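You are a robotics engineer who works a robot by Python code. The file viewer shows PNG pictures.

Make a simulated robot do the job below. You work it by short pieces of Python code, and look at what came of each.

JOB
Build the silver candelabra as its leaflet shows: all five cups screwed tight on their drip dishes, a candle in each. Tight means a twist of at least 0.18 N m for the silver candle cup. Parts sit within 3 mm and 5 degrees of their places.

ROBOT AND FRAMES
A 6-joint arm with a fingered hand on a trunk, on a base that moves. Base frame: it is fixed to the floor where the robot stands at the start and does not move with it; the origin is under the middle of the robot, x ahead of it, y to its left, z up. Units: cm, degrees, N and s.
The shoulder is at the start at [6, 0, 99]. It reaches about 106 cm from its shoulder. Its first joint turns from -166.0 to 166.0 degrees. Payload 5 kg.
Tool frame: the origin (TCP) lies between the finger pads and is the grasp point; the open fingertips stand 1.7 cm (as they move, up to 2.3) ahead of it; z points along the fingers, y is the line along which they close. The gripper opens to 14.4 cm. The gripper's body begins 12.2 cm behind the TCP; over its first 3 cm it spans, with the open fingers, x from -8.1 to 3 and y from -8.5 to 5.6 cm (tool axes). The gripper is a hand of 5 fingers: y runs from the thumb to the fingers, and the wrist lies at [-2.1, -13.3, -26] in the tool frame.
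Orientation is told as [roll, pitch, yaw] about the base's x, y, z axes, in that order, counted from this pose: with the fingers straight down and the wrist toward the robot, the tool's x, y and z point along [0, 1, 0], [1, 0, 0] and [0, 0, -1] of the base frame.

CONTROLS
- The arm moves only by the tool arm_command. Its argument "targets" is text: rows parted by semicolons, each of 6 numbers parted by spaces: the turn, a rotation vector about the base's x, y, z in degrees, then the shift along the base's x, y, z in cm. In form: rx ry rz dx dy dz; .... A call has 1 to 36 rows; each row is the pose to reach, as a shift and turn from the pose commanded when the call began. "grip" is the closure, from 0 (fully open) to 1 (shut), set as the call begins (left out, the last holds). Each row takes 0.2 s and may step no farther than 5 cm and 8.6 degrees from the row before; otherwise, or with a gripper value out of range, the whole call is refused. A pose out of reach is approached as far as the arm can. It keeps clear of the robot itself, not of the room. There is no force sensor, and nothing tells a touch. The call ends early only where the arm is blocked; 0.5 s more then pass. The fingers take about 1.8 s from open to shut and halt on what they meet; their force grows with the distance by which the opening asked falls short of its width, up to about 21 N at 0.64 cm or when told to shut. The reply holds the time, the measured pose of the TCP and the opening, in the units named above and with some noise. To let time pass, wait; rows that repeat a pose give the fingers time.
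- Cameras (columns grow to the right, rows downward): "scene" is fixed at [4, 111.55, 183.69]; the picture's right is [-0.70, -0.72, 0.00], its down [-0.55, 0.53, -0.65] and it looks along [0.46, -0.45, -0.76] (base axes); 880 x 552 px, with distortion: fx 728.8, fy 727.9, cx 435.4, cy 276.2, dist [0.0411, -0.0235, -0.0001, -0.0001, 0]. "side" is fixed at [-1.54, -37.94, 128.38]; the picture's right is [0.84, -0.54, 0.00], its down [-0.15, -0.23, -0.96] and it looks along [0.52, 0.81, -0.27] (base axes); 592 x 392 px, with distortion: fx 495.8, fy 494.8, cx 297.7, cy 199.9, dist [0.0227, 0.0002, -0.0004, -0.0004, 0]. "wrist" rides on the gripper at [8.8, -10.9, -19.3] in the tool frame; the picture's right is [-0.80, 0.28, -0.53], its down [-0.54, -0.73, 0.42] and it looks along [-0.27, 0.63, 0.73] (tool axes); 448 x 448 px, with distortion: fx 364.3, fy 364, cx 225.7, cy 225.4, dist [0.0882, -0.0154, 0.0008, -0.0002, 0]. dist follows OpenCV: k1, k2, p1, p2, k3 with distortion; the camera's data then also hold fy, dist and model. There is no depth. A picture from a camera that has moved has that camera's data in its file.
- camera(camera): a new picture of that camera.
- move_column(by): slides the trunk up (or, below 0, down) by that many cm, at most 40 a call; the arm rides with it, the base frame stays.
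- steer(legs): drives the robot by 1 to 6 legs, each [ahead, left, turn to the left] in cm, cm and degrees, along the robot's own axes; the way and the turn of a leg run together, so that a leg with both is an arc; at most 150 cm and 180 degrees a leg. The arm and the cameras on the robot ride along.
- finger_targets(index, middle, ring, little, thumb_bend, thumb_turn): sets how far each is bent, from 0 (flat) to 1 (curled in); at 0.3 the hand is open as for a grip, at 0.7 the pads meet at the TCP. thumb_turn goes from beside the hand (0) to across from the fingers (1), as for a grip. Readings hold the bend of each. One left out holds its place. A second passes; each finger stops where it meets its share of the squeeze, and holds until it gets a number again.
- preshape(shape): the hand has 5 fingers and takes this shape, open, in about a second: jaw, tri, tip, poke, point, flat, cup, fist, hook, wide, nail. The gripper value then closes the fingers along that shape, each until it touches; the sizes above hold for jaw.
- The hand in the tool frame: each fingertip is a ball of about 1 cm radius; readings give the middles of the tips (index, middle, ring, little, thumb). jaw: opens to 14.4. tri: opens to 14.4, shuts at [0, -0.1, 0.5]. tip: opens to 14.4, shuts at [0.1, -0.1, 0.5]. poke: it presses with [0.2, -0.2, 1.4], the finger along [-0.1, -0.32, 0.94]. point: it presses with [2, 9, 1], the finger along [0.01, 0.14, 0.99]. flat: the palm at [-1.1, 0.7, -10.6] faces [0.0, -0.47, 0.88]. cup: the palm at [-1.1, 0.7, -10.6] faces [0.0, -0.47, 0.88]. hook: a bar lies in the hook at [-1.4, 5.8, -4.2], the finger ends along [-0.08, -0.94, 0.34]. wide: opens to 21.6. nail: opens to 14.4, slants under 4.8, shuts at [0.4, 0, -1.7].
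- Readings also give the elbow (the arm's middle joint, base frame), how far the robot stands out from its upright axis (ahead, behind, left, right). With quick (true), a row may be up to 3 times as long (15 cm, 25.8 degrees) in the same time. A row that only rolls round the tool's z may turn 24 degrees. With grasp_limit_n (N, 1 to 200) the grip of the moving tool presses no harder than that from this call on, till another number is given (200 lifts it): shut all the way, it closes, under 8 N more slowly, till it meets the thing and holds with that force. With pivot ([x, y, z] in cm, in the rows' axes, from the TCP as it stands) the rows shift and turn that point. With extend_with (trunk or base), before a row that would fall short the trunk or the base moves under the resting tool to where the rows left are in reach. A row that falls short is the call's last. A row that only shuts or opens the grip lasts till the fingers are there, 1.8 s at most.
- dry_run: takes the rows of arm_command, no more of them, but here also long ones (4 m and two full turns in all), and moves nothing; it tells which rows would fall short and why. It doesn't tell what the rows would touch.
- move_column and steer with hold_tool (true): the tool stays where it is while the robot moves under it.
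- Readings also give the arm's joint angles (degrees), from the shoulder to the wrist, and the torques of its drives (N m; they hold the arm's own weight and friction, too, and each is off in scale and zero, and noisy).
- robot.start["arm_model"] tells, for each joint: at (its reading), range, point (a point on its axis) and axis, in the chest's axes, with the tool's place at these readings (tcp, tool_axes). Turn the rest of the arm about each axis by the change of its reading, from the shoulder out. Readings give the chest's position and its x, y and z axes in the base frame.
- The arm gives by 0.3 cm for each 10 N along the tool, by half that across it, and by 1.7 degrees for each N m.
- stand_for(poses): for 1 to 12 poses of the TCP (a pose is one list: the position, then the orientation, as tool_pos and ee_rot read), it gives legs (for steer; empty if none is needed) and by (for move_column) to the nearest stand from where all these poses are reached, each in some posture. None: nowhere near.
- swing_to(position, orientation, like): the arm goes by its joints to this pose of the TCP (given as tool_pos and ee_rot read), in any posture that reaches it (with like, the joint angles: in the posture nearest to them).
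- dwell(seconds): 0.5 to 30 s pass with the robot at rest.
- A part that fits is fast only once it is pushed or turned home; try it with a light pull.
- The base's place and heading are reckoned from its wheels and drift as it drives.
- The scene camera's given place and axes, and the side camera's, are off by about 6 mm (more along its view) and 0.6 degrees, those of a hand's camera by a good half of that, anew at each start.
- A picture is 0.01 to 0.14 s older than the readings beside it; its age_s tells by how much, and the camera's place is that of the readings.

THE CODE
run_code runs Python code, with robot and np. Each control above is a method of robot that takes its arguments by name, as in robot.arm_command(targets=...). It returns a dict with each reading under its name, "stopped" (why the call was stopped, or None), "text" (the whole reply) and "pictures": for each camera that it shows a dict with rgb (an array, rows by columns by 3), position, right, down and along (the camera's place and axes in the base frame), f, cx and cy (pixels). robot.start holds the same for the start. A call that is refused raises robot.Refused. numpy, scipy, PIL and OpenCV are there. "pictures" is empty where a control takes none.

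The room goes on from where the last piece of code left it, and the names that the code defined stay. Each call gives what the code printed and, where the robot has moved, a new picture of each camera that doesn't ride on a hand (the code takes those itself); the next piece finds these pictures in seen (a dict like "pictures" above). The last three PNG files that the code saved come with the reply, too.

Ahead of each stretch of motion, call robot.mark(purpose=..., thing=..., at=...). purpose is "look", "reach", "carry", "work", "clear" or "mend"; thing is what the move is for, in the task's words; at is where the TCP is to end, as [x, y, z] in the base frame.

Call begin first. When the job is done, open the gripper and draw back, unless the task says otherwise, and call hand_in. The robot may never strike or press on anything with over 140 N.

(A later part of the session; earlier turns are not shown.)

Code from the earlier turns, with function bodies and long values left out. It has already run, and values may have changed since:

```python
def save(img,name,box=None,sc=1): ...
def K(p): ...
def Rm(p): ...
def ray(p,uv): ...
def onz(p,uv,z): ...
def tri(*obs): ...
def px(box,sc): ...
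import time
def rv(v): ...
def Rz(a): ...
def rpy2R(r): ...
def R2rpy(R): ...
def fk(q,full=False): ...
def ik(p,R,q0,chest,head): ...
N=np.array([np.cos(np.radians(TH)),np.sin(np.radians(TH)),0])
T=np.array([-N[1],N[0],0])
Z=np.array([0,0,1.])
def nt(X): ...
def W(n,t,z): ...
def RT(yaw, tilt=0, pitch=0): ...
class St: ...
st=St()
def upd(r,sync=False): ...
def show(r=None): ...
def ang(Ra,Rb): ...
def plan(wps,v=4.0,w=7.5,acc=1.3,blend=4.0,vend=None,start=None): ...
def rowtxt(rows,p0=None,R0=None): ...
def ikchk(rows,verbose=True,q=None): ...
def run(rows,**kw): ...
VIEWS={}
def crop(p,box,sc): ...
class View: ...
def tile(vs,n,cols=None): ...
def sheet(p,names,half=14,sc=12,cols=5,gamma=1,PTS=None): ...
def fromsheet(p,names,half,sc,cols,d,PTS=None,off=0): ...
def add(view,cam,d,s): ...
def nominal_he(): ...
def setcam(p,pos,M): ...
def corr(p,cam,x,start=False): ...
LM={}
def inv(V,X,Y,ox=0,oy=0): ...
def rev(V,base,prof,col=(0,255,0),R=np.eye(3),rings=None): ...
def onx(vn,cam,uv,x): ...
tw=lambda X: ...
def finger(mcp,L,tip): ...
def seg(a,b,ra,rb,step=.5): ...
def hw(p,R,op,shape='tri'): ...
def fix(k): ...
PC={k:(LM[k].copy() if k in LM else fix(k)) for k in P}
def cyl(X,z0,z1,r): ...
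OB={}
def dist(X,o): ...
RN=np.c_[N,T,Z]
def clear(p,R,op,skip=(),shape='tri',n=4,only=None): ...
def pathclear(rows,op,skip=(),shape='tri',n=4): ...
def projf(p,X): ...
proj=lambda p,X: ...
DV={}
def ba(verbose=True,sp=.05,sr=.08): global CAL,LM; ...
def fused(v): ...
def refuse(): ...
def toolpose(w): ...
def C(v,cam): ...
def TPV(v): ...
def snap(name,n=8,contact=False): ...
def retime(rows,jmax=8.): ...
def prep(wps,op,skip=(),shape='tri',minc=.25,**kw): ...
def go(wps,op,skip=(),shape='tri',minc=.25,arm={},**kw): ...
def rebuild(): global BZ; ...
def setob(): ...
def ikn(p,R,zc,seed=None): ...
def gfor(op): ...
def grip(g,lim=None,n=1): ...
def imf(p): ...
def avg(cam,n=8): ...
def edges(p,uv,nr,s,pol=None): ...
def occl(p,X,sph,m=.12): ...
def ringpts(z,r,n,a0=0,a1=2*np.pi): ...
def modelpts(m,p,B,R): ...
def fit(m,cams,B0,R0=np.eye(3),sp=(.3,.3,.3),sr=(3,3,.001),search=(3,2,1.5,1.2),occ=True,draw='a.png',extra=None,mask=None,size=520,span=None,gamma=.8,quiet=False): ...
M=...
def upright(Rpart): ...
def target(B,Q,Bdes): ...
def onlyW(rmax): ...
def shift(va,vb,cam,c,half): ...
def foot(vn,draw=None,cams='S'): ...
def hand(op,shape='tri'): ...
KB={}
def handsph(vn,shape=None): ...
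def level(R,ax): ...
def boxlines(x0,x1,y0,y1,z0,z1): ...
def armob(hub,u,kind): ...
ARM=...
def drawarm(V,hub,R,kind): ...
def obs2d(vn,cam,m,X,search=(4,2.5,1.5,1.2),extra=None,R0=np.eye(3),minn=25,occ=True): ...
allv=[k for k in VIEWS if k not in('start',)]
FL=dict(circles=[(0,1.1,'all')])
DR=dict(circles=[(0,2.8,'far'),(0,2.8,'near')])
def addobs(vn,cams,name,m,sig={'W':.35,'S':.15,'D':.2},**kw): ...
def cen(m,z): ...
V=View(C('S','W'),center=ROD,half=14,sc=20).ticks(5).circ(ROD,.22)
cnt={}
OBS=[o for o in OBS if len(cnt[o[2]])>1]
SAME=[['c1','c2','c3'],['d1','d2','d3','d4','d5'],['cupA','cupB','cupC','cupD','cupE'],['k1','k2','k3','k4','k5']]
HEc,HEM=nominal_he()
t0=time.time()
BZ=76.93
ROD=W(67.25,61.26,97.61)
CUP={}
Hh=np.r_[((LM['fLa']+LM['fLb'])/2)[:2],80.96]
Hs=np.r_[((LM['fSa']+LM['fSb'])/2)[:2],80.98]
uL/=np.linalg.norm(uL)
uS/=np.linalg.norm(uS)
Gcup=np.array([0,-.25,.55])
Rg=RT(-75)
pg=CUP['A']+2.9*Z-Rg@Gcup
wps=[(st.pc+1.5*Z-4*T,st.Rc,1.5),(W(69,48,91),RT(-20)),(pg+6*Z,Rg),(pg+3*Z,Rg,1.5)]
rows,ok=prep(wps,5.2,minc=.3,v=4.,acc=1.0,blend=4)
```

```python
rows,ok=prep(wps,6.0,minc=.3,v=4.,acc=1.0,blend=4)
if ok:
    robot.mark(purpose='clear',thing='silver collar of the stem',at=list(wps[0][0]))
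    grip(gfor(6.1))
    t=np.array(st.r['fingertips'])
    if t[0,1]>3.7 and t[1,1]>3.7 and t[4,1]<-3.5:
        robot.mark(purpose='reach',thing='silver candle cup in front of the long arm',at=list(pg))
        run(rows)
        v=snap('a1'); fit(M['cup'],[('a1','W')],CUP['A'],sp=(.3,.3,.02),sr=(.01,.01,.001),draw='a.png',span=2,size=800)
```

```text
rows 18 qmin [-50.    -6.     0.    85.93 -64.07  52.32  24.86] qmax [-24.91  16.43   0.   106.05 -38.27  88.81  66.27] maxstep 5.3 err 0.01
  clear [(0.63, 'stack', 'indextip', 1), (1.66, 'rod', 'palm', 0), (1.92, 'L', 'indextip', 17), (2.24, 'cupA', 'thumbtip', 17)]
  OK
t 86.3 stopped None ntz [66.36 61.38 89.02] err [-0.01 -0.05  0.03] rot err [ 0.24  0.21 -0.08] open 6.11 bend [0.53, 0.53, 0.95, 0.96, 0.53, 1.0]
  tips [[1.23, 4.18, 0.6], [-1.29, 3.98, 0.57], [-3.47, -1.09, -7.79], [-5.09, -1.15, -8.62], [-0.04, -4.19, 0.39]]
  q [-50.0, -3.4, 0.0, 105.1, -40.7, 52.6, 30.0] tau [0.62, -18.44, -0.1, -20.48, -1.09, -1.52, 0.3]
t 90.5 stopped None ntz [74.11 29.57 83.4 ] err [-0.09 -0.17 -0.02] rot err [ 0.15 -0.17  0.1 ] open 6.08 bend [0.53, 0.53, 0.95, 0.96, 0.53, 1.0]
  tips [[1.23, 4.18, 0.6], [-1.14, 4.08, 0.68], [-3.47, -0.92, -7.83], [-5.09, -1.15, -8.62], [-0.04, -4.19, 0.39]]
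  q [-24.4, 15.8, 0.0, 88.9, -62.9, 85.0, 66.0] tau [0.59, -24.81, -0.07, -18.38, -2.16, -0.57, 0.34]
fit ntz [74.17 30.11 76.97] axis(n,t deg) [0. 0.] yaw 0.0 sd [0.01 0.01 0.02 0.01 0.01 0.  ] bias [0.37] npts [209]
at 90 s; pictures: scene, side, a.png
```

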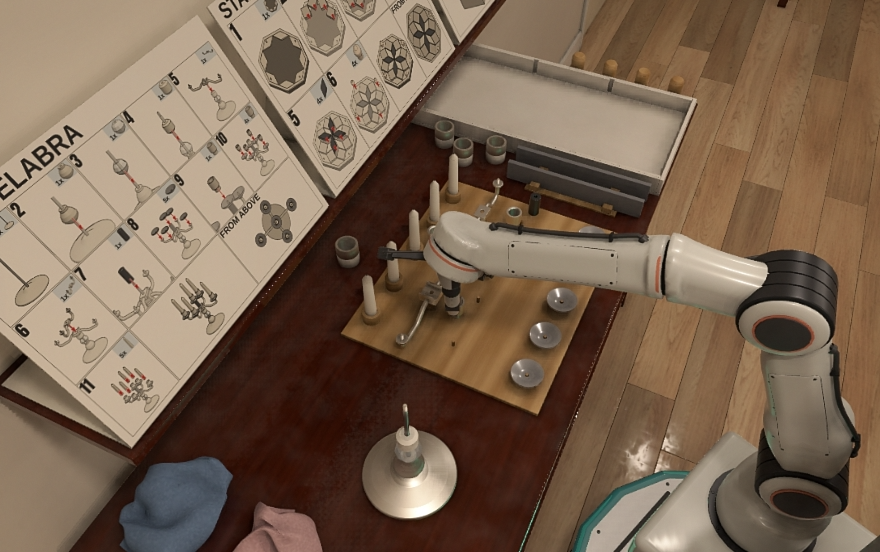

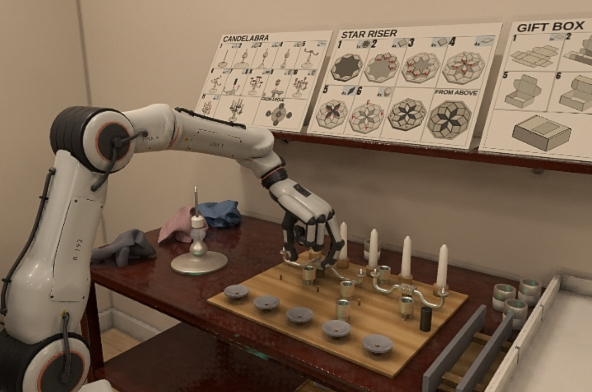

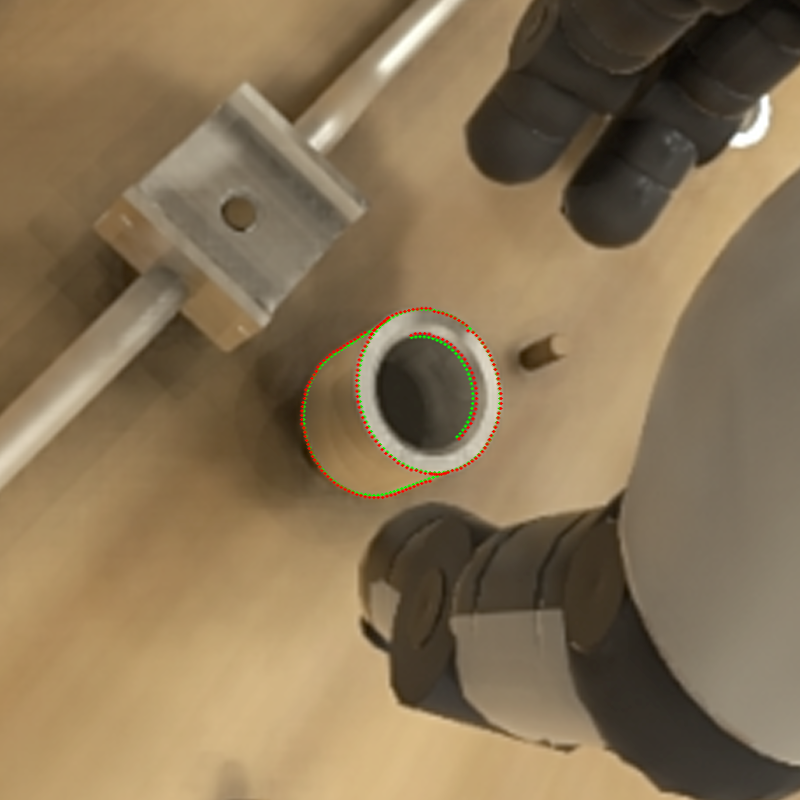

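```python
pg=pg+.2*T+.08*N
go([(pg,Rg)],4.6,skip=['cupA'],v=1.3,acc=.6,arm=dict(grip=gfor(4.4)))
grip(1.0,10)
v=snap('a2'); tp,R=TPV('a2')
Bn,Rn=fit(M['cup'],[('a2','W')],CUP['A'],sp=(.3,.3,.02),draw='a.png',span=1.3,size=700,search=(5,3,2,1.2)); print((Bn-tp)@R)
```

```text
rows 4 qmin [-25.05  15.8    0.    88.9  -63.44  82.2   66.  ] qmax [-24.4   17.5    0.    91.18 -62.9   85.23  70.42] maxstep 1.4 err 0.01
  clear [(0.86, 'L', 'indextip', 3), (1.92, 'peg2', 'middletip', 3), (2.07, 'board', 'middletip', 3), (2.62, 'table', 'middletip', 3)]
  OK
t 91.7 stopped None ntz [74.27 29.82 80.3 ] err [-0.02 -0.12 -0.12] rot err [ 0.25 -0.14  0.1 ] open 4.32 bend [0.58, 0.58, 0.95, 0.96, 0.58, 1.0]
  tips [[1.2, 3.14, 0.59], [-1.24, 3.17, 0.63], [-3.47, -0.92, -7.83], [-5.22, -1.13, -8.8], [0.05, -3.27, 0.44]]
  q [-24.7, 17.1, 0.0, 91.5, -62.5, 81.4, 70.1] tau [0.39, -25.41, -0.12, -18.31, -2.26, -0.48, 0.33]
t 93.0 stopped None ntz [74.27 29.82 80.33] err [-0.02 -0.12 -0.09] rot err [ 0.15 -0.17  0.1 ] open 2.17 bend [0.65, 0.64, 0.96, 0.97, 0.63, 1.0]
  tips [[1.19, 1.91, 0.66], [-1.16, 2.02, 0.59], [-3.48, -1.03, -8.08], [-5.1, -1.07, -8.88], [0.15, -2.52, 0.42]]
  q [-24.7, 17.1, 0.0, 91.5, -62.5, 81.4, 70.1] tau [0.31, -24.71, -0.09, -18.32, -2.14, -0.27, 0.26]
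fit ntz [74.25 29.98 76.97] axis(n,t deg) [-0.2   0.21] yaw -0.0 sd [0.03 0.03 0.02 0.51 0.48 0.  ] bias [0.1] npts [163]
[-0.05 -0.11  3.44]
at 93 s; pictures: scene, side, a.png
```

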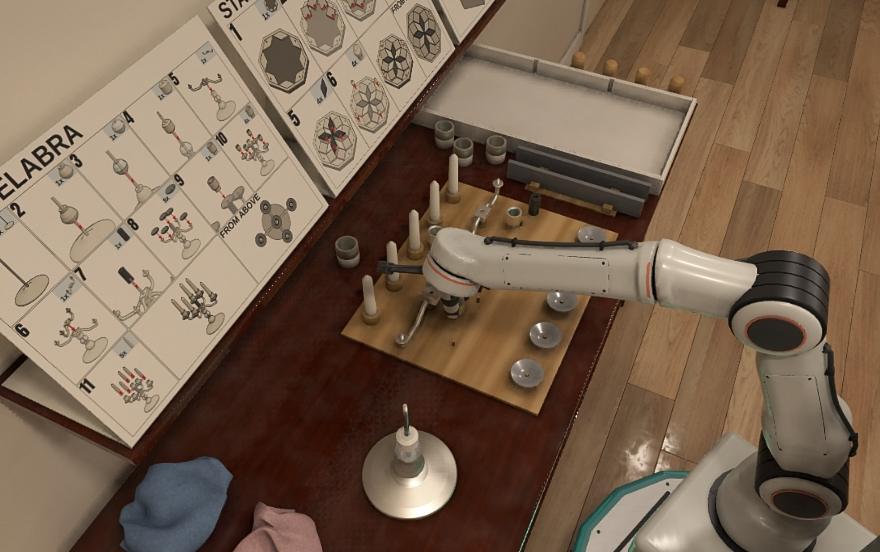

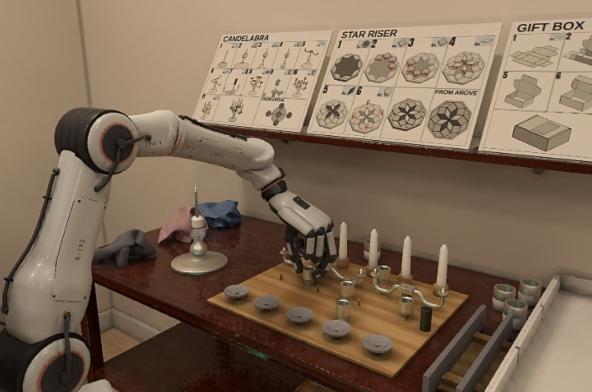

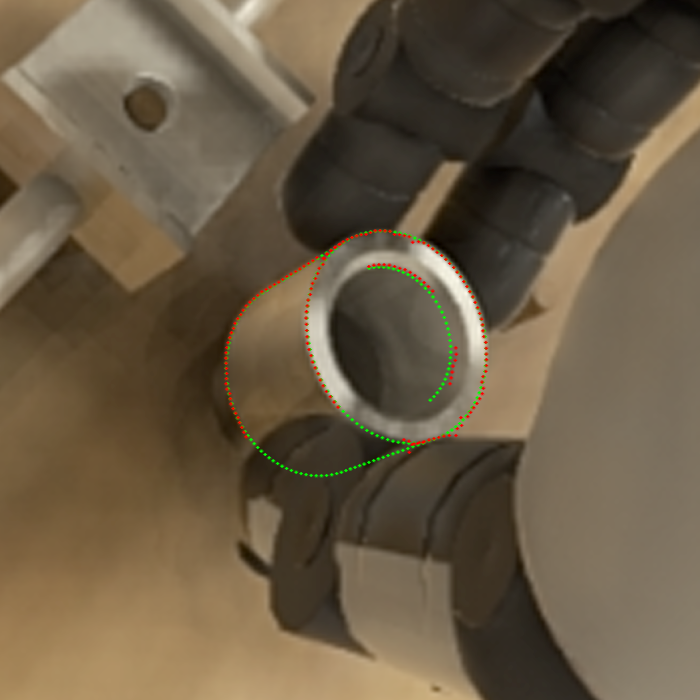

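```python
hb=np.array([-.05,-.11,3.44]); Rp=RT(-45); XA2=W(69.2,30.6,BZ+.04)
pp=XA2-Rp@hb; pp[2]=st.pc[2]
del OB['cupA']
robot.mark(purpose='carry',thing='silver candle cup in front of the long arm',at=list(pp))
go([(st.pc+.9*Z,Rg,1),(pp+.9*Z,Rp),(pp,Rp,.4)],2.2,v=2.5,acc=.8,blend=.8)
robot.mark(purpose='clear',thing='silver candle cup in front of the long arm',at=list(pp+7*Z))
grip(gfor(4.6))
OB['cupA']=[cyl(XA2,BZ,BZ+3.88,1.53)]
v=snap('a3'); CUP['A'],_=fit(M['cup'],[('a3','W')],XA2,sp=(.3,.3,.02),draw='a.png',span=1.3,size=500,search=(5,3,2,1.2))
for sh in('tri','tip'):
    for yaw,tl,pt in((0,0,0),(0,0,6),(0,10,6),(5,0,0),(0,-10,0),(0,-10,5)):
        R=RT(yaw,tl,pt); p=np.r_[Hh[:2],80.4]-R@[0,-.08,.55]; print(sh,yaw,tl,pt,clear(p,R,3.0,['L'],sh,n=2),clear(p,R,4.1,['L'],sh,n=2))
```

```text
rows 10 qmin [-25.05   0.7    0.    90.69 -63.08  54.19  52.44] qmax [-21.36  17.28   0.   111.67 -51.39  82.87  70.1 ] maxstep 6.4 err 0.01
  clear [(0.57, 'L', 'indextip', 0), (1.77, 'peg2', 'middle', 9), (2.07, 'board', 'middletip', 9), (2.62, 'table', 'middletip', 9)]
  OK
t 95.9 stopped None ntz [69.32 30.47 80.38] err [ 0.   -0.09 -0.04] rot err [-0.14  0.   -0.2 ] open 2.09 bend [0.65, 0.65, 1.0, 1.0, 0.63, 1.0]
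  tips [[1.19, 1.91, 0.66], [-1.35, 1.91, 0.67], [-3.48, -0.53, -9.25], [-5.21, -0.78, -10.0], [0.0, -2.43, 0.32]]
  q [-21.1, 1.0, 0.0, 111.6, -51.5, 54.1, 53.2] tau [0.27, -18.08, -0.12, -18.93, -1.4, -0.81, 0.29]
t 97.6 stopped None ntz [69.39 30.52 80.41] err [ 0.07 -0.04 -0.01] rot err [-0.14  0.   -0.2 ] open 4.45 bend [0.57, 0.57, 0.96, 0.96, 0.57, 1.0]
  tips [[1.22, 3.28, 0.54], [-1.28, 3.09, 0.54], [-3.45, -0.86, -7.96], [-5.17, -1.12, -8.78], [-0.02, -3.4, 0.43]]
  q [-21.1, 1.0, 0.0, 111.7, -51.5, 54.0, 53.3] tau [0.66, -19.37, -0.09, -19.31, -1.51, -0.84, 0.32]
fit ntz [69.25 30.77 76.97] axis(n,t deg) [-2.22 -8.25] yaw 0.0 sd [0.03 0.03 0.02 0.54 0.63 0.  ] bias [0.17] npts [199]
tri 0 0 0 [(-0.12, 'k2', 'middle'), (2.6, 'board', 'indextip')] [(-0.47, 'k2', 'middle'), (2.6, 'board', 'indextip')]
tri 0 0 6 [(0.38, 'k2', 'middle'), (2.35, 'board', 'thumbtip')] [(0.04, 'k2', 'middle'), (2.29, 'board', 'thumbtip')]
tri 0 10 6 [(0.74, 'k2', 'middle'), (2.35, 'board', 'thumbtip')] [(0.46, 'k2', 'middle'), (2.29, 'board', 'thumbtip')]
tri 5 0 0 [(-0.35, 'k2', 'middle'), (2.6, 'board', 'indextip')] [(-0.73, 'k2', 'middle'), (2.6, 'board', 'indextip')]
tri 0 -10 0 [(-0.22, 'k2', 'middle'), (2.39, 'board', 'indextip')] [(-0.59, 'k2', 'middle'), (2.39, 'board', 'indextip')]
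tri 0 -10 5 [(0.23, 'k2', 'middle'), (2.39, 'board', 'thumbtip')] [(-0.14, 'k2', 'middle'), (2.35, 'board', 'thumbtip')]
tip 0 0 0 [(1.28, 'k2', 'index'), (2.6, 'board', 'indextip')] [(0.94, 'k2', 'index'), (2.6, 'board', 'indextip')]
tip 0 0 6 [(1.72, 'k2', 'index'), (2.35, 'board', 'thumbtip')] [(1.38, 'k2', 'index'), (2.29, 'board', 'thumbtip')]
tip 0 10 6 [(1.43, 'k2', 'index'), (2.35, 'board', 'thumbtip')] [(1.04, 'k2', 'index'), (2.29, 'board', 'thumbtip')]
tip 5 0 0 [(1.6, 'k2', 'index'), (2.6, 'board', 'indextip')] [(1.3, 'k2', 'index'), (2.6, 'board', 'indextip')]
tip 0 -10 0 [(1.71, 'k2', 'index'), (2.55, 'board', 'indextip')] [(1.41, 'k2', 'index'), (2.55, 'board', 'indextip')]
tip 0 -10 5 [(2.08, 'k2', 'index'), (2.39, 'board', 'thumbtip')] [(1.79, 'k2', 'index'), (2.35, 'board', 'thumbtip')]
at 98 s; pictures: scene, side, a.png
```

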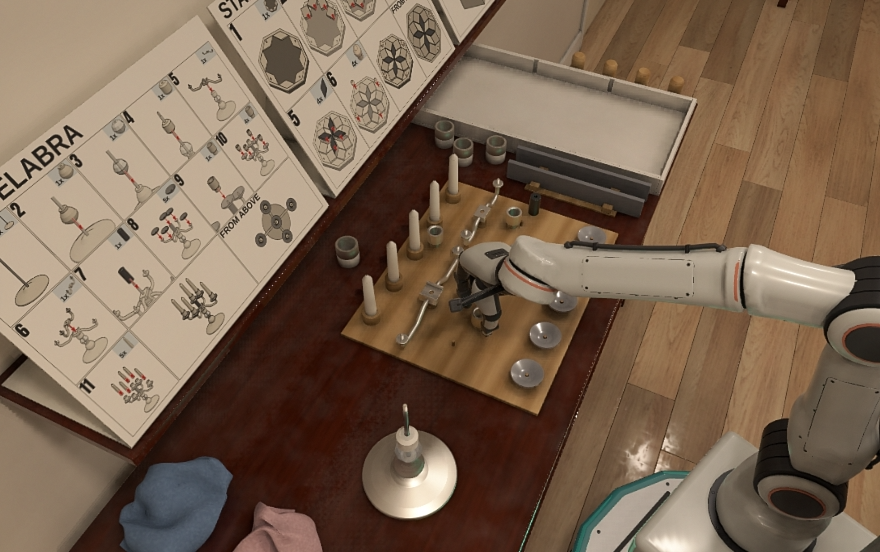

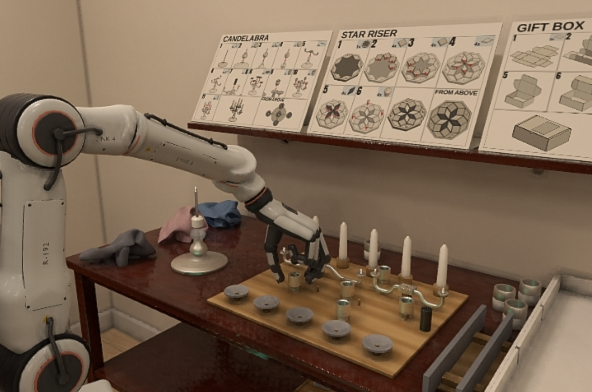

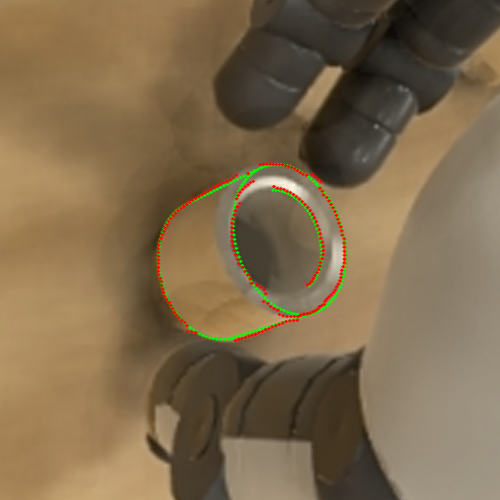

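```python
CUP['A']=W(69.25,30.6,76.97)
vs=[]
for vn,cam,h,sc in(('a3','D',30,13),('a1','D',30,13),('Z','D',30,13),('U','S',45,8.6)):
    tp,R=TPV(vn); t=np.array(VIEWS[vn]['r']['fingertips']); op_=2*(t[1,1]-.97); V=View(C(vn,cam),center=tp+R@[0,4,-4],half=h,sc=sc,gamma=.6); X,r,l=hw(tp,R,op_)
    for i in range(0,len(X),2):
        if l[i].startswith('middle'): V.ball(X[i],r[i],(0,200,0))
    vs.append(V)
tile(vs,'a.png',2)
H,l=hand(4.0); k=l=='middle'; print(H[k][H[k][:,1].argmax()])
```

```text
[-1.75  6.88 -4.12  1.2 ]
at 98 s; pictures: a.png
```

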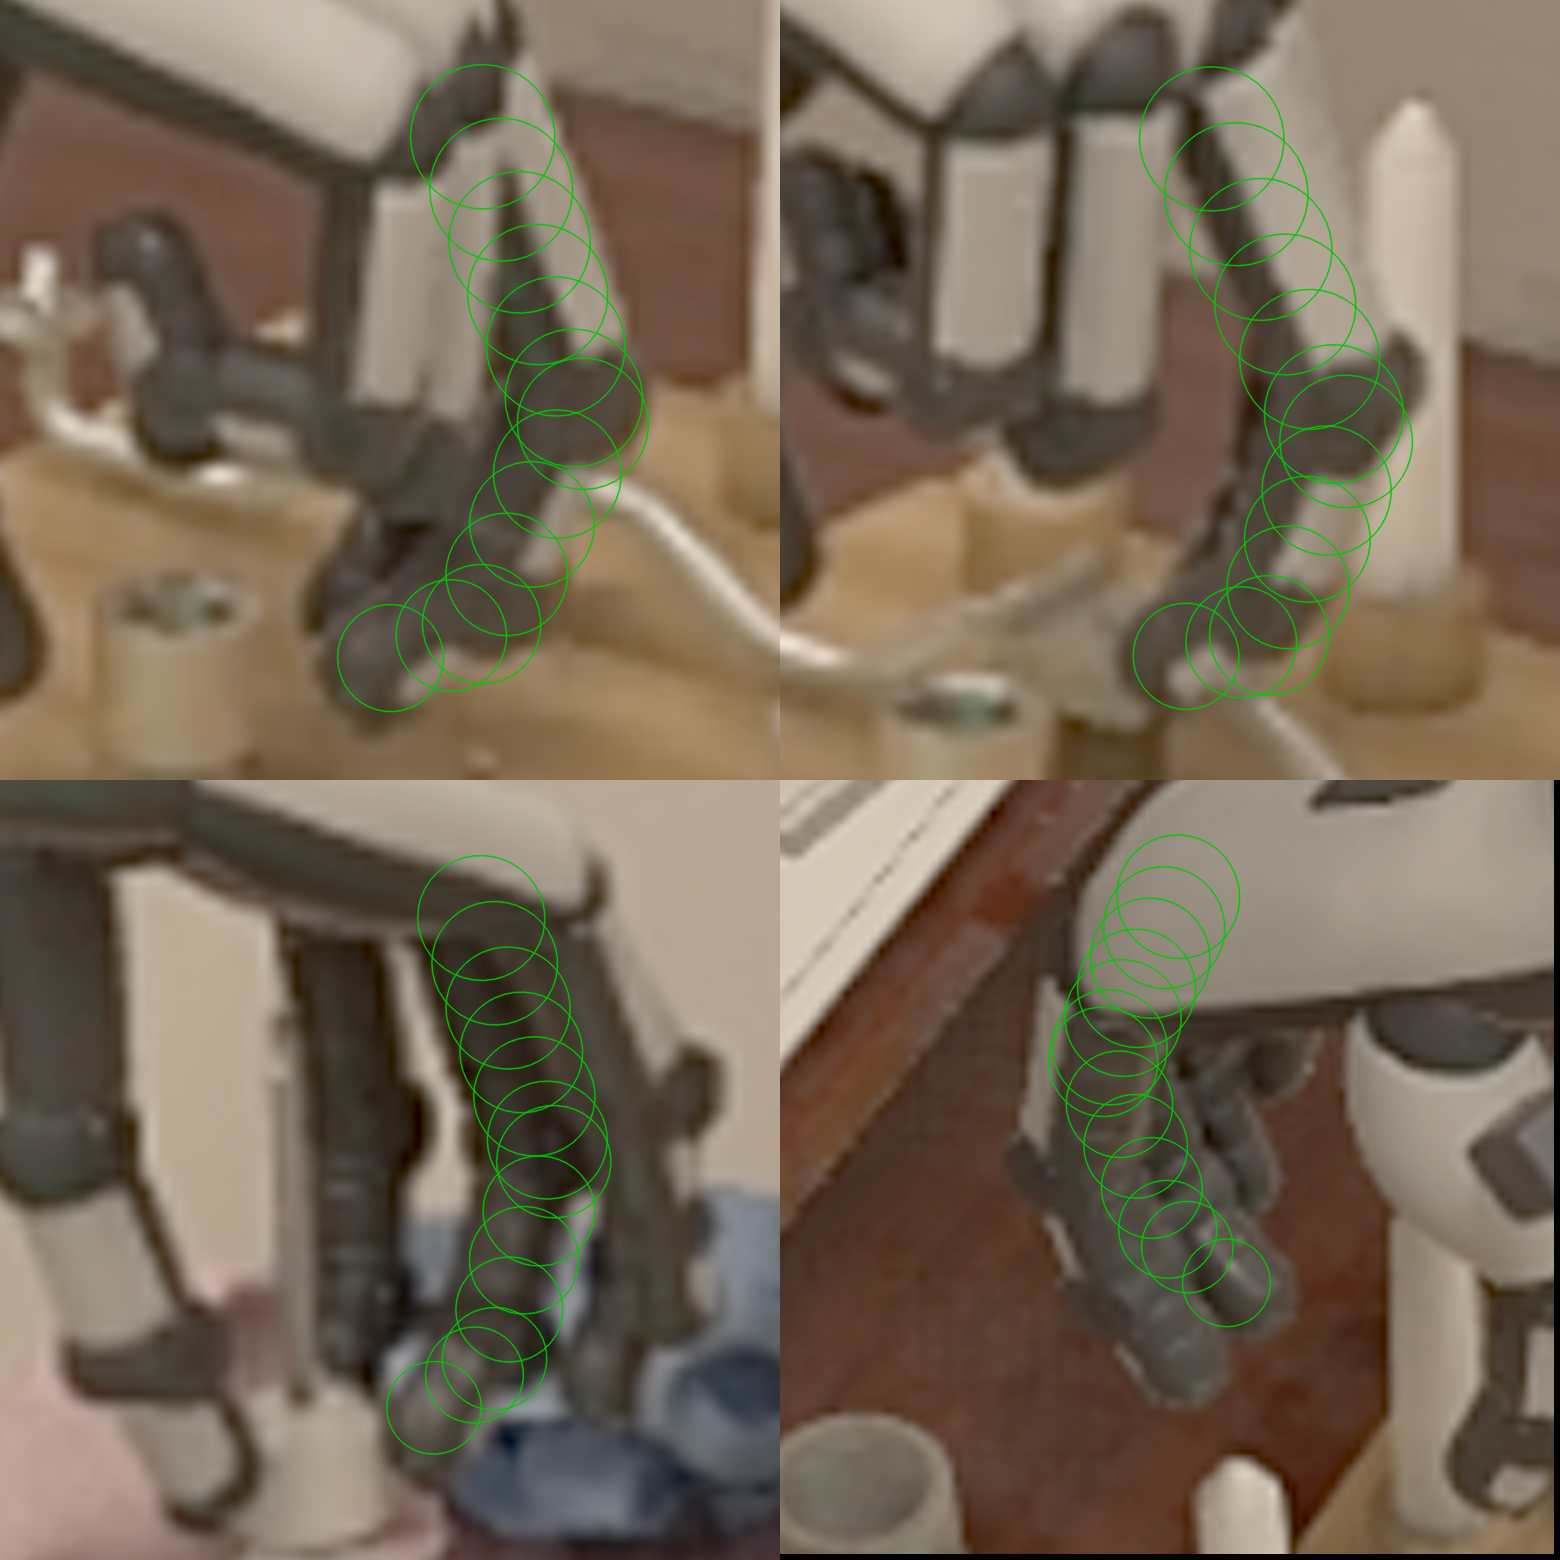

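```python
Rg=RT(.4,0,2)
robot.mark(purpose='reach',thing='long silver arm',at=list(np.r_[Hh[:2],80.8]))
go([(st.pc+3*Z,st.Rc,1.5),(W(72,30.2,86.5),Rg)],4.45,v=4,acc=1.2,blend=2,minc=.2)
print(clear(st.pc,st.Rc,14.3))
r=robot.preshape(shape='tip'); upd(r); show()
```

```text
rows 14 qmin [-21.38  -2.56   0.   105.24 -51.5   41.5  -31.37] qmax [ -7.68   1.     0.   111.7    1.43  56.91  53.3 ] maxstep 8.0 err 0.0
  clear [(0.71, 'cupA', 'thumbtip', 0), (2.29, 'peg2', 'middletip', 0), (2.86, 'board', 'middletip', 0), (2.89, 'L', 'index', 0)]
  OK
t 100.9 stopped None ntz [71.93 30.11 86.43] err [-0.07 -0.09 -0.07] rot err [-0.2   0.1   0.09] open 4.45 bend [0.57, 0.57, 0.95, 0.96, 0.57, 1.0]
  tips [[1.22, 3.28, 0.54], [-1.33, 3.28, 0.66], [-3.51, -0.95, -7.94], [-5.17, -1.12, -8.78], [-0.02, -3.4, 0.43]]
  q [-7.5, -0.6, 0.0, 105.4, 1.7, 43.7, -31.8] tau [0.94, -19.5, -0.09, -20.71, 0.64, -1.29, 0.28]
[(3.88, 'L', 'indextip'), (4.2, 'k2', 'middle'), (5.39, 'cupA', 'thumbtip'), (6.47, 'd2', 'thumbtip')]
t 101.8 stopped None ntz [71.94 30.11 86.45] err [-0.06 -0.09 -0.05] rot err [-0.   0.1 -0. ] open 13.86 bend [0.31, 0.91, 0.95, 0.96, 0.29, 0.97]
  tips [[0.12, 7.86, 0.43], [-1.3, -0.48, -6.33], [-3.51, -0.95, -7.94], [-5.17, -1.12, -8.78], [-0.03, -8.16, 0.31]]
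  q [-7.5, -0.6, 0.0, 105.4, 1.7, 43.6, -31.7] tau [0.48, -19.27, -0.2, -20.47, 0.56, -1.31, 0.28]
at 102 s; pictures: scene, side
```

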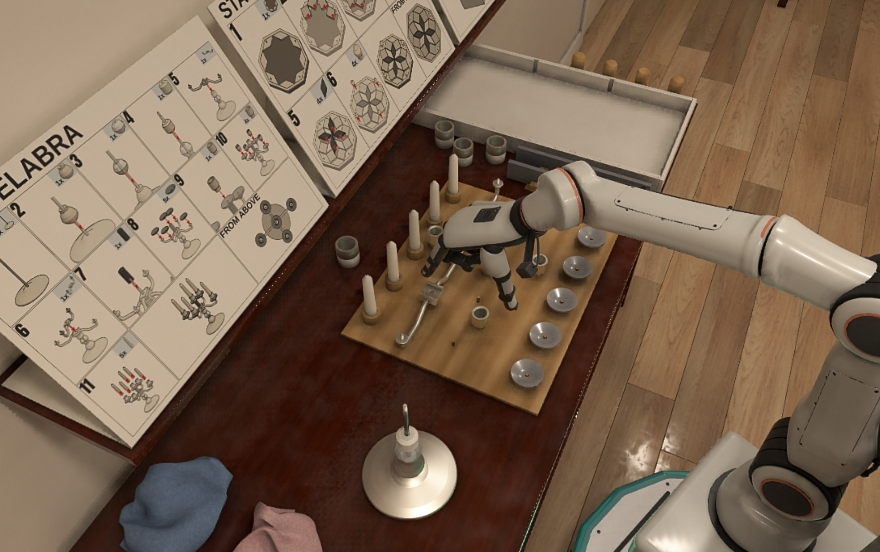

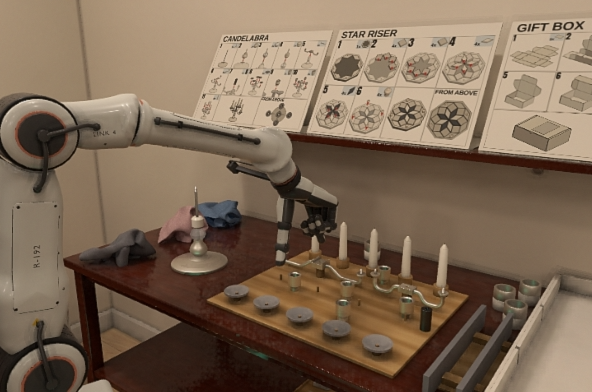

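```python
Gh=np.array([.05,-.08,.5]); pg=np.r_[Hh[:2],80.36]-Rg@Gh+.08*T
go([(pg+4.5*Z-1*N,Rg,1.1),(pg+2.5*Z,Rg,1.)],4.5,shape='tip',v=1.5,acc=.5,blend=1.5,arm=dict(grip=gfor(4.5)))
v=snap('b1')
def armmodel(kind):
    A=ARM[kind]; m=dict(circles=[(0,.47,'all')],lines=[],offc=[])
    if kind=='L':
        m['lines']=[([-1.2,s*1.65,0],[1.2,s*1.65,0]) for s in(1,-1)]
    else:
        m['lines']=[([-1.65,s*1.15,0],[1.65,s*1.15,0]) for s in(1,-1)]+[([s*1.65,-1.15,0],[s*1.65,1.15,0]) for s in(1,-1)]
    m['offc']=[([s*A['L'],0,A['zf']],1.1) for s in(1,-1)]
    return m
_modelpts=modelpts
def modelpts(m,p,B,R):
    out=[_modelpts(m,p,B,R)] if any(m.get(k) for k in('circles','hulls','lines')) else []
    for c,r in m.get('offc',[]):
        c=np.array(c,float)
        if (B+R@c-p['position'])@p['along']<4: continue
        L,n,po=_modelpts(dict(hulls=[dict(prof=[(-.25,r),(0,r)])]),p,B+R@c,R); out.append((L+c,n,po))
    return tuple(np.concatenate([o[i] for o in out]) for i in range(3))
M['L']=armmodel('L'); M['S']=armmodel('S')
RL=np.c_[uL,np.cross(Z,uL),Z]
BL,RL1=fit(M['L'],[('b1','W'),('drv','S'),('drv','D')],Hh,RL,sr=(1,1,1),draw='a.png',size=640,span=.55)
V=View(C('b1','W'),(120,200,320,400),4); drawarm(V,BL,RL1,'L'); V.save('b.png')
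```

```text
rows 10 qmin [ -9.24  -0.6    0.    95.58   0.38  40.77 -31.7 ] qmax [ -7.5   11.35   0.   105.4    1.7   43.69 -28.88] maxstep 1.7 err 0.01
  clear [(1.04, 'k2', 'index', 9), (1.46, 'L', 'thumbtip', 9), (3.71, 'cupA', 'thumbtip', 3), (4.91, 'board', 'thumbtip', 9)]
  OK
t 104.3 stopped None ntz [79.26 30.12 83.21] err [ 0.11  0.05 -0.15] rot err [-0.2   0.1  -0.01] open 4.34 bend [0.57, 0.93, 0.95, 0.96, 0.58, 1.0]
  tips [[-0.01, 3.2, 0.55], [-1.27, -0.58, -6.76], [-3.5, -0.93, -7.8], [-5.24, -1.16, -8.87], [0.05, -3.24, 0.37]]
  q [-9.1, 11.5, 0.0, 95.6, 1.5, 40.7, -29.2] tau [0.73, -24.87, -0.17, -19.99, 0.61, -1.47, 0.33]
fit ntz [79.03 30.08 81.  ] axis(n,t deg) [0.7  0.19] yaw -1.15 sd [0.02 0.01 0.03 0.3  0.58 0.14] bias [-0.35  0.01 -0.  ] npts [173, 76, 50]
at 104 s; pictures: scene, side, a.png, b.png
```

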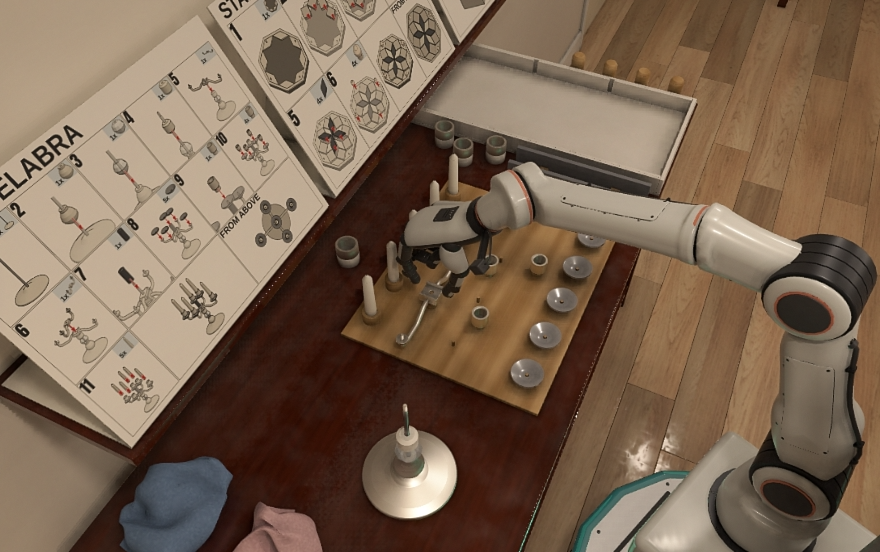

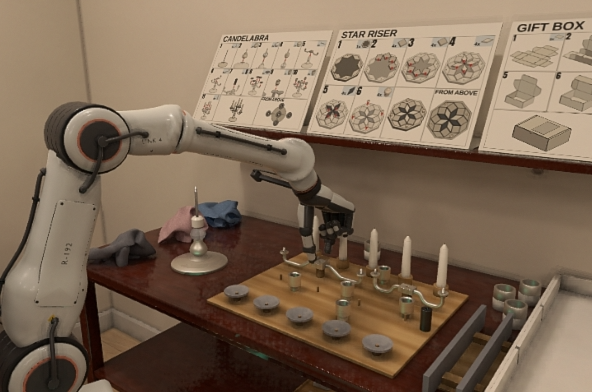

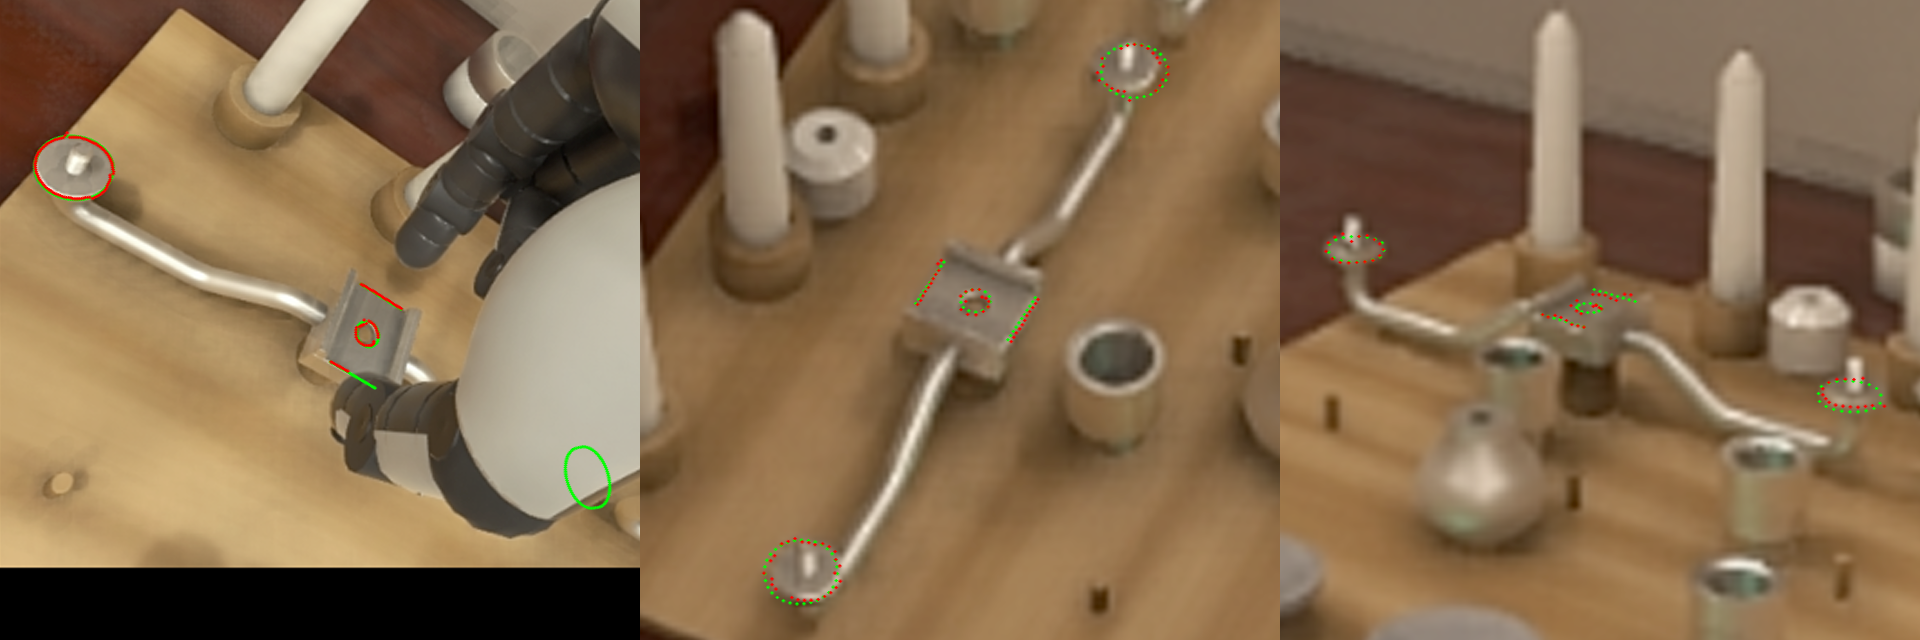

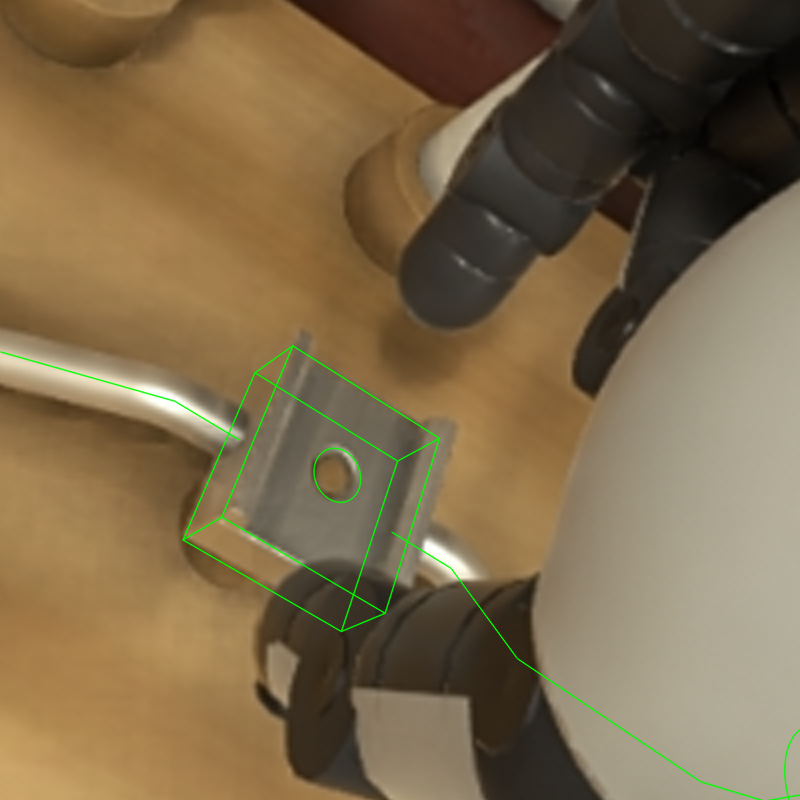

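```python
pg=pg-.08*N-.03*T+.05*Z
go([(pg,Rg)],4.34,shape='tip',skip=['L'],v=1.1,acc=.6)
grip(1.0,21)
v=snap('b2'); tp,R=TPV('b2')
ARM['L']['zf']=-.2; ARM['S']['zf']=.85; M['L']=armmodel('L'); M['S']=armmodel('S')
M['L']['offc']=[(c,1.07) for c,r in M['L']['offc']]; M['S']['offc']=[(c,1.07) for c,r in M['S']['offc']]
BL2,RL2=fit(M['L'],[('b2','W')],Hh,RL,sp=(.3,.3,.05),sr=(.3,1,1),draw=None); hbL=(BL2-tp)@R; RinL=R.T@RL2; print(hbL)
del OB['L']
robot.mark(purpose='carry',thing='long silver arm',at=list(ROD+[0,0,2]))
go([(pg+2*Z,Rg,.6),(pg+3.5*Z,Rg,1.)],3.2,shape='tip',v=1.,acc=.4)
v=snap('b3'); tp,R=TPV('b3')
BL3,RL3=fit(M['L'],[('b3','W'),('b3','S'),('b3','D')],tp+R@hbL,R@RinL,sr=(2,2,2),draw='a.png',size=640,span=.55,search=(4,3,2,1.2)); print((BL3-tp)@R)
```

```text
rows 4 qmin [ -9.23  11.44   0.    95.6    1.5   37.02 -29.24] qmax [ -9.1   12.11   0.    98.15   3.47  40.7  -28.94] maxstep 1.2 err 0.01
  clear [(1.08, 'k2', 'index', 0), (2.47, 'board', 'thumbtip', 3), (2.83, 'cupA', 'thumb', 3), (3.02, 'table', 'thumbtip', 3)]
  OK
t 106.0 stopped None ntz [79.1  30.08 80.89] err [ 0.02  0.03 -0.02] rot err [-0.2  -0.    0.09] open 4.34 bend [0.57, 0.93, 0.95, 0.96, 0.58, 1.0]
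  tips [[-0.01, 3.2, 0.55], [-1.27, -0.58, -6.76], [-3.5, -0.93, -7.8], [-5.24, -1.16, -8.87], [0.05, -3.24, 0.37]]
  q [-9.0, 12.3, 0.0, 97.9, 3.7, 37.1, -29.6] tau [0.21, -24.88, -0.22, -19.8, 0.45, -1.35, 0.31]
t 107.1 stopped None ntz [79.12 30.08 80.84] err [ 0.04  0.03 -0.07] rot err [-0.1  0.2 -0. ] open 2.85 bend [0.62, 0.95, 0.97, 0.98, 0.62, 1.0]
  tips [[0.02, 2.42, 0.62], [-1.17, -0.48, -7.1], [-3.57, -1.06, -8.28], [-5.09, -1.04, -9.11], [-0.07, -2.49, 0.38]]
  q [-9.0, 12.3, 0.0, 97.9, 3.6, 37.1, -29.5] tau [0.7, -24.61, -0.15, -20.16, 0.45, -1.18, 0.3]
fit ntz [79.03 30.01 80.84] axis(n,t deg) [ 3.2  -1.03] yaw -0.12 sd [0.03 0.01 0.04 0.36 1.02 0.32] bias [0.] npts [178]
[-0.   -0.08  0.07]
rows 6 qmin [ -9.19  10.86   0.    94.75   0.56  37.1  -29.5 ] qmax [ -9.    12.3    0.    97.9    3.6   42.34 -28.93] maxstep 1.2 err 0.01
  clear [(1.45, 'k2', 'index', 0), (2.93, 'board', 'thumbtip', 0), (3.37, 'cupA', 'thumb', 0), (3.48, 'table', 'thumbtip', 0)]
  OK
t 108.7 stopped None ntz [79.1  29.92 84.44] err [ 0.03 -0.13  0.03] rot err [ 0. -0. -0.] open 2.8 bend [0.62, 1.0, 1.0, 1.0, 0.62, 1.0]
  tips [[0.02, 2.42, 0.62], [-1.21, -0.28, -8.26], [-3.57, -0.61, -9.19], [-5.22, -0.81, -10.06], [-0.07, -2.49, 0.38]]
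  q [-8.9, 11.1, 0.0, 94.4, 0.8, 42.4, -29.4] tau [0.32, -26.04, -0.09, -21.68, 0.54, -1.49, 0.32]
fit ntz [78.92 29.99 84.51] axis(n,t deg) [3.83 0.03] yaw -1.27 sd [0.03 0.01 0.04 0.35 0.72 0.18] bias [0.06 0.   0.  ] npts [171, 47, 47]
[ 0.01 -0.19 -0.06]
at 109 s; pictures: scene, side, a.png
```

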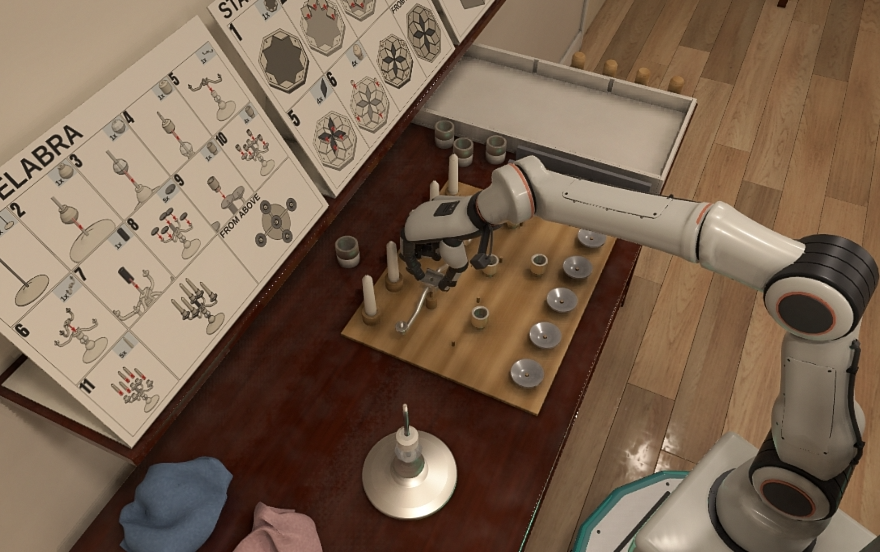

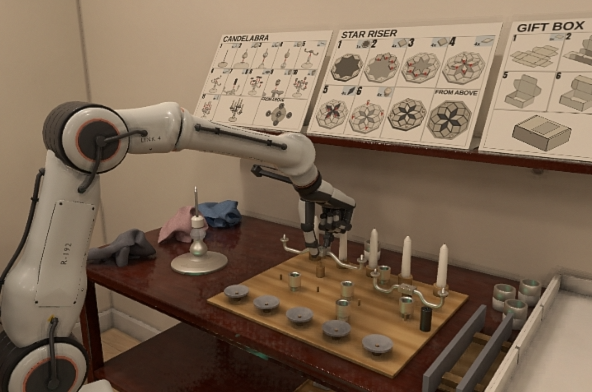

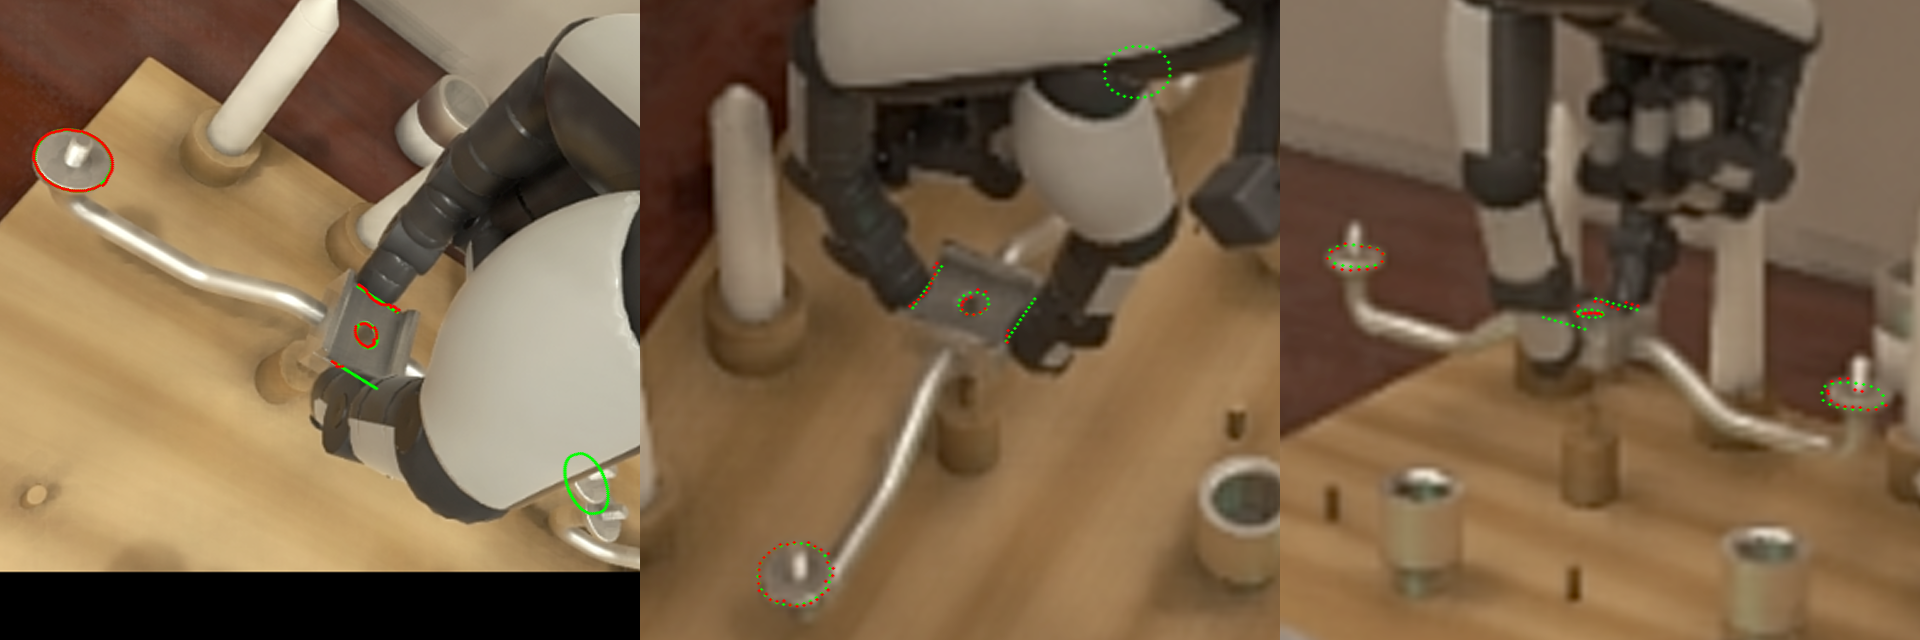

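```python
def axisR(d):
    d=d/np.linalg.norm(d); x=np.cross([0,1,0],d) if abs(d[1])<.9 else np.cross([1,0,0],d); x/=np.linalg.norm(x); return np.c_[x,np.cross(d,x),d]
_mp2=modelpts
def modelpts(m,p,B,R):
    out=[_mp2(m,p,B,R)] if any(m.get(k) for k in('circles','hulls','lines','offc')) else []
    for A_,B_,r in m.get('tubes',[]):
        A_,B_=np.array(A_,float),np.array(B_,float); cl=(p['position']-B)@R
        if min((B+R@A_-p['position'])@p['along'],(B+R@B_-p['position'])@p['along'])<4: continue
        e=np.cross(B_-A_,cl-A_); e/=np.linalg.norm(e)
        for s_ in(1,-1): out.append(_modelpts(dict(lines=[(A_+s_*r*e,B_+s_*r*e)]),p,B,R))
    return tuple(np.concatenate([o[i] for o in out]) for i in range(3))
for s_,views in((1,[('b1','W'),('T','W'),('B','W'),('drv','S'),('drv','D')]),(-1,[('C','W'),('T','W'),('E','W'),('drv','S'),('drv','D')])):
    for (x0,z0),(x1,z1) in(((6.2,-2.4),(10.,-2.7)),((3.3,-.95),(5.1,-2.0))):
        A_=Hh+RL@[s_*x0,0,z0]; B_=Hh+RL@[s_*x1,0,z1]; Rr=axisR(B_-A_); Ln=np.linalg.norm(B_-A_)
        Bf,Rf=fit(dict(tubes=[([0,0,-Ln/2],[0,0,Ln/2],.4)]),views,(A_+B_)/2,Rr,sp=(.1,.1,.3),sr=(4,4,.5),draw='a.png' if x0>6 and s_>0 else None,quiet=True,size=400)
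        print(s_,(Bf-Rf[:,2]*Ln/2-Hh)@RL,(Bf+Rf[:,2]*Ln/2-Hh)@RL)
```

```text
1 [ 6.24  0.22 -2.2 ] [10.04  0.07 -2.51]
1 [ 3.32  0.01 -0.91] [ 5.09  0.03 -2.  ]
-1 [-6.17  0.1  -2.88] [-9.98  0.13 -2.82]
-1 [-3.31  0.1  -1.12] [-5.04  0.04 -2.29]
at 109 s; pictures: a.png
```

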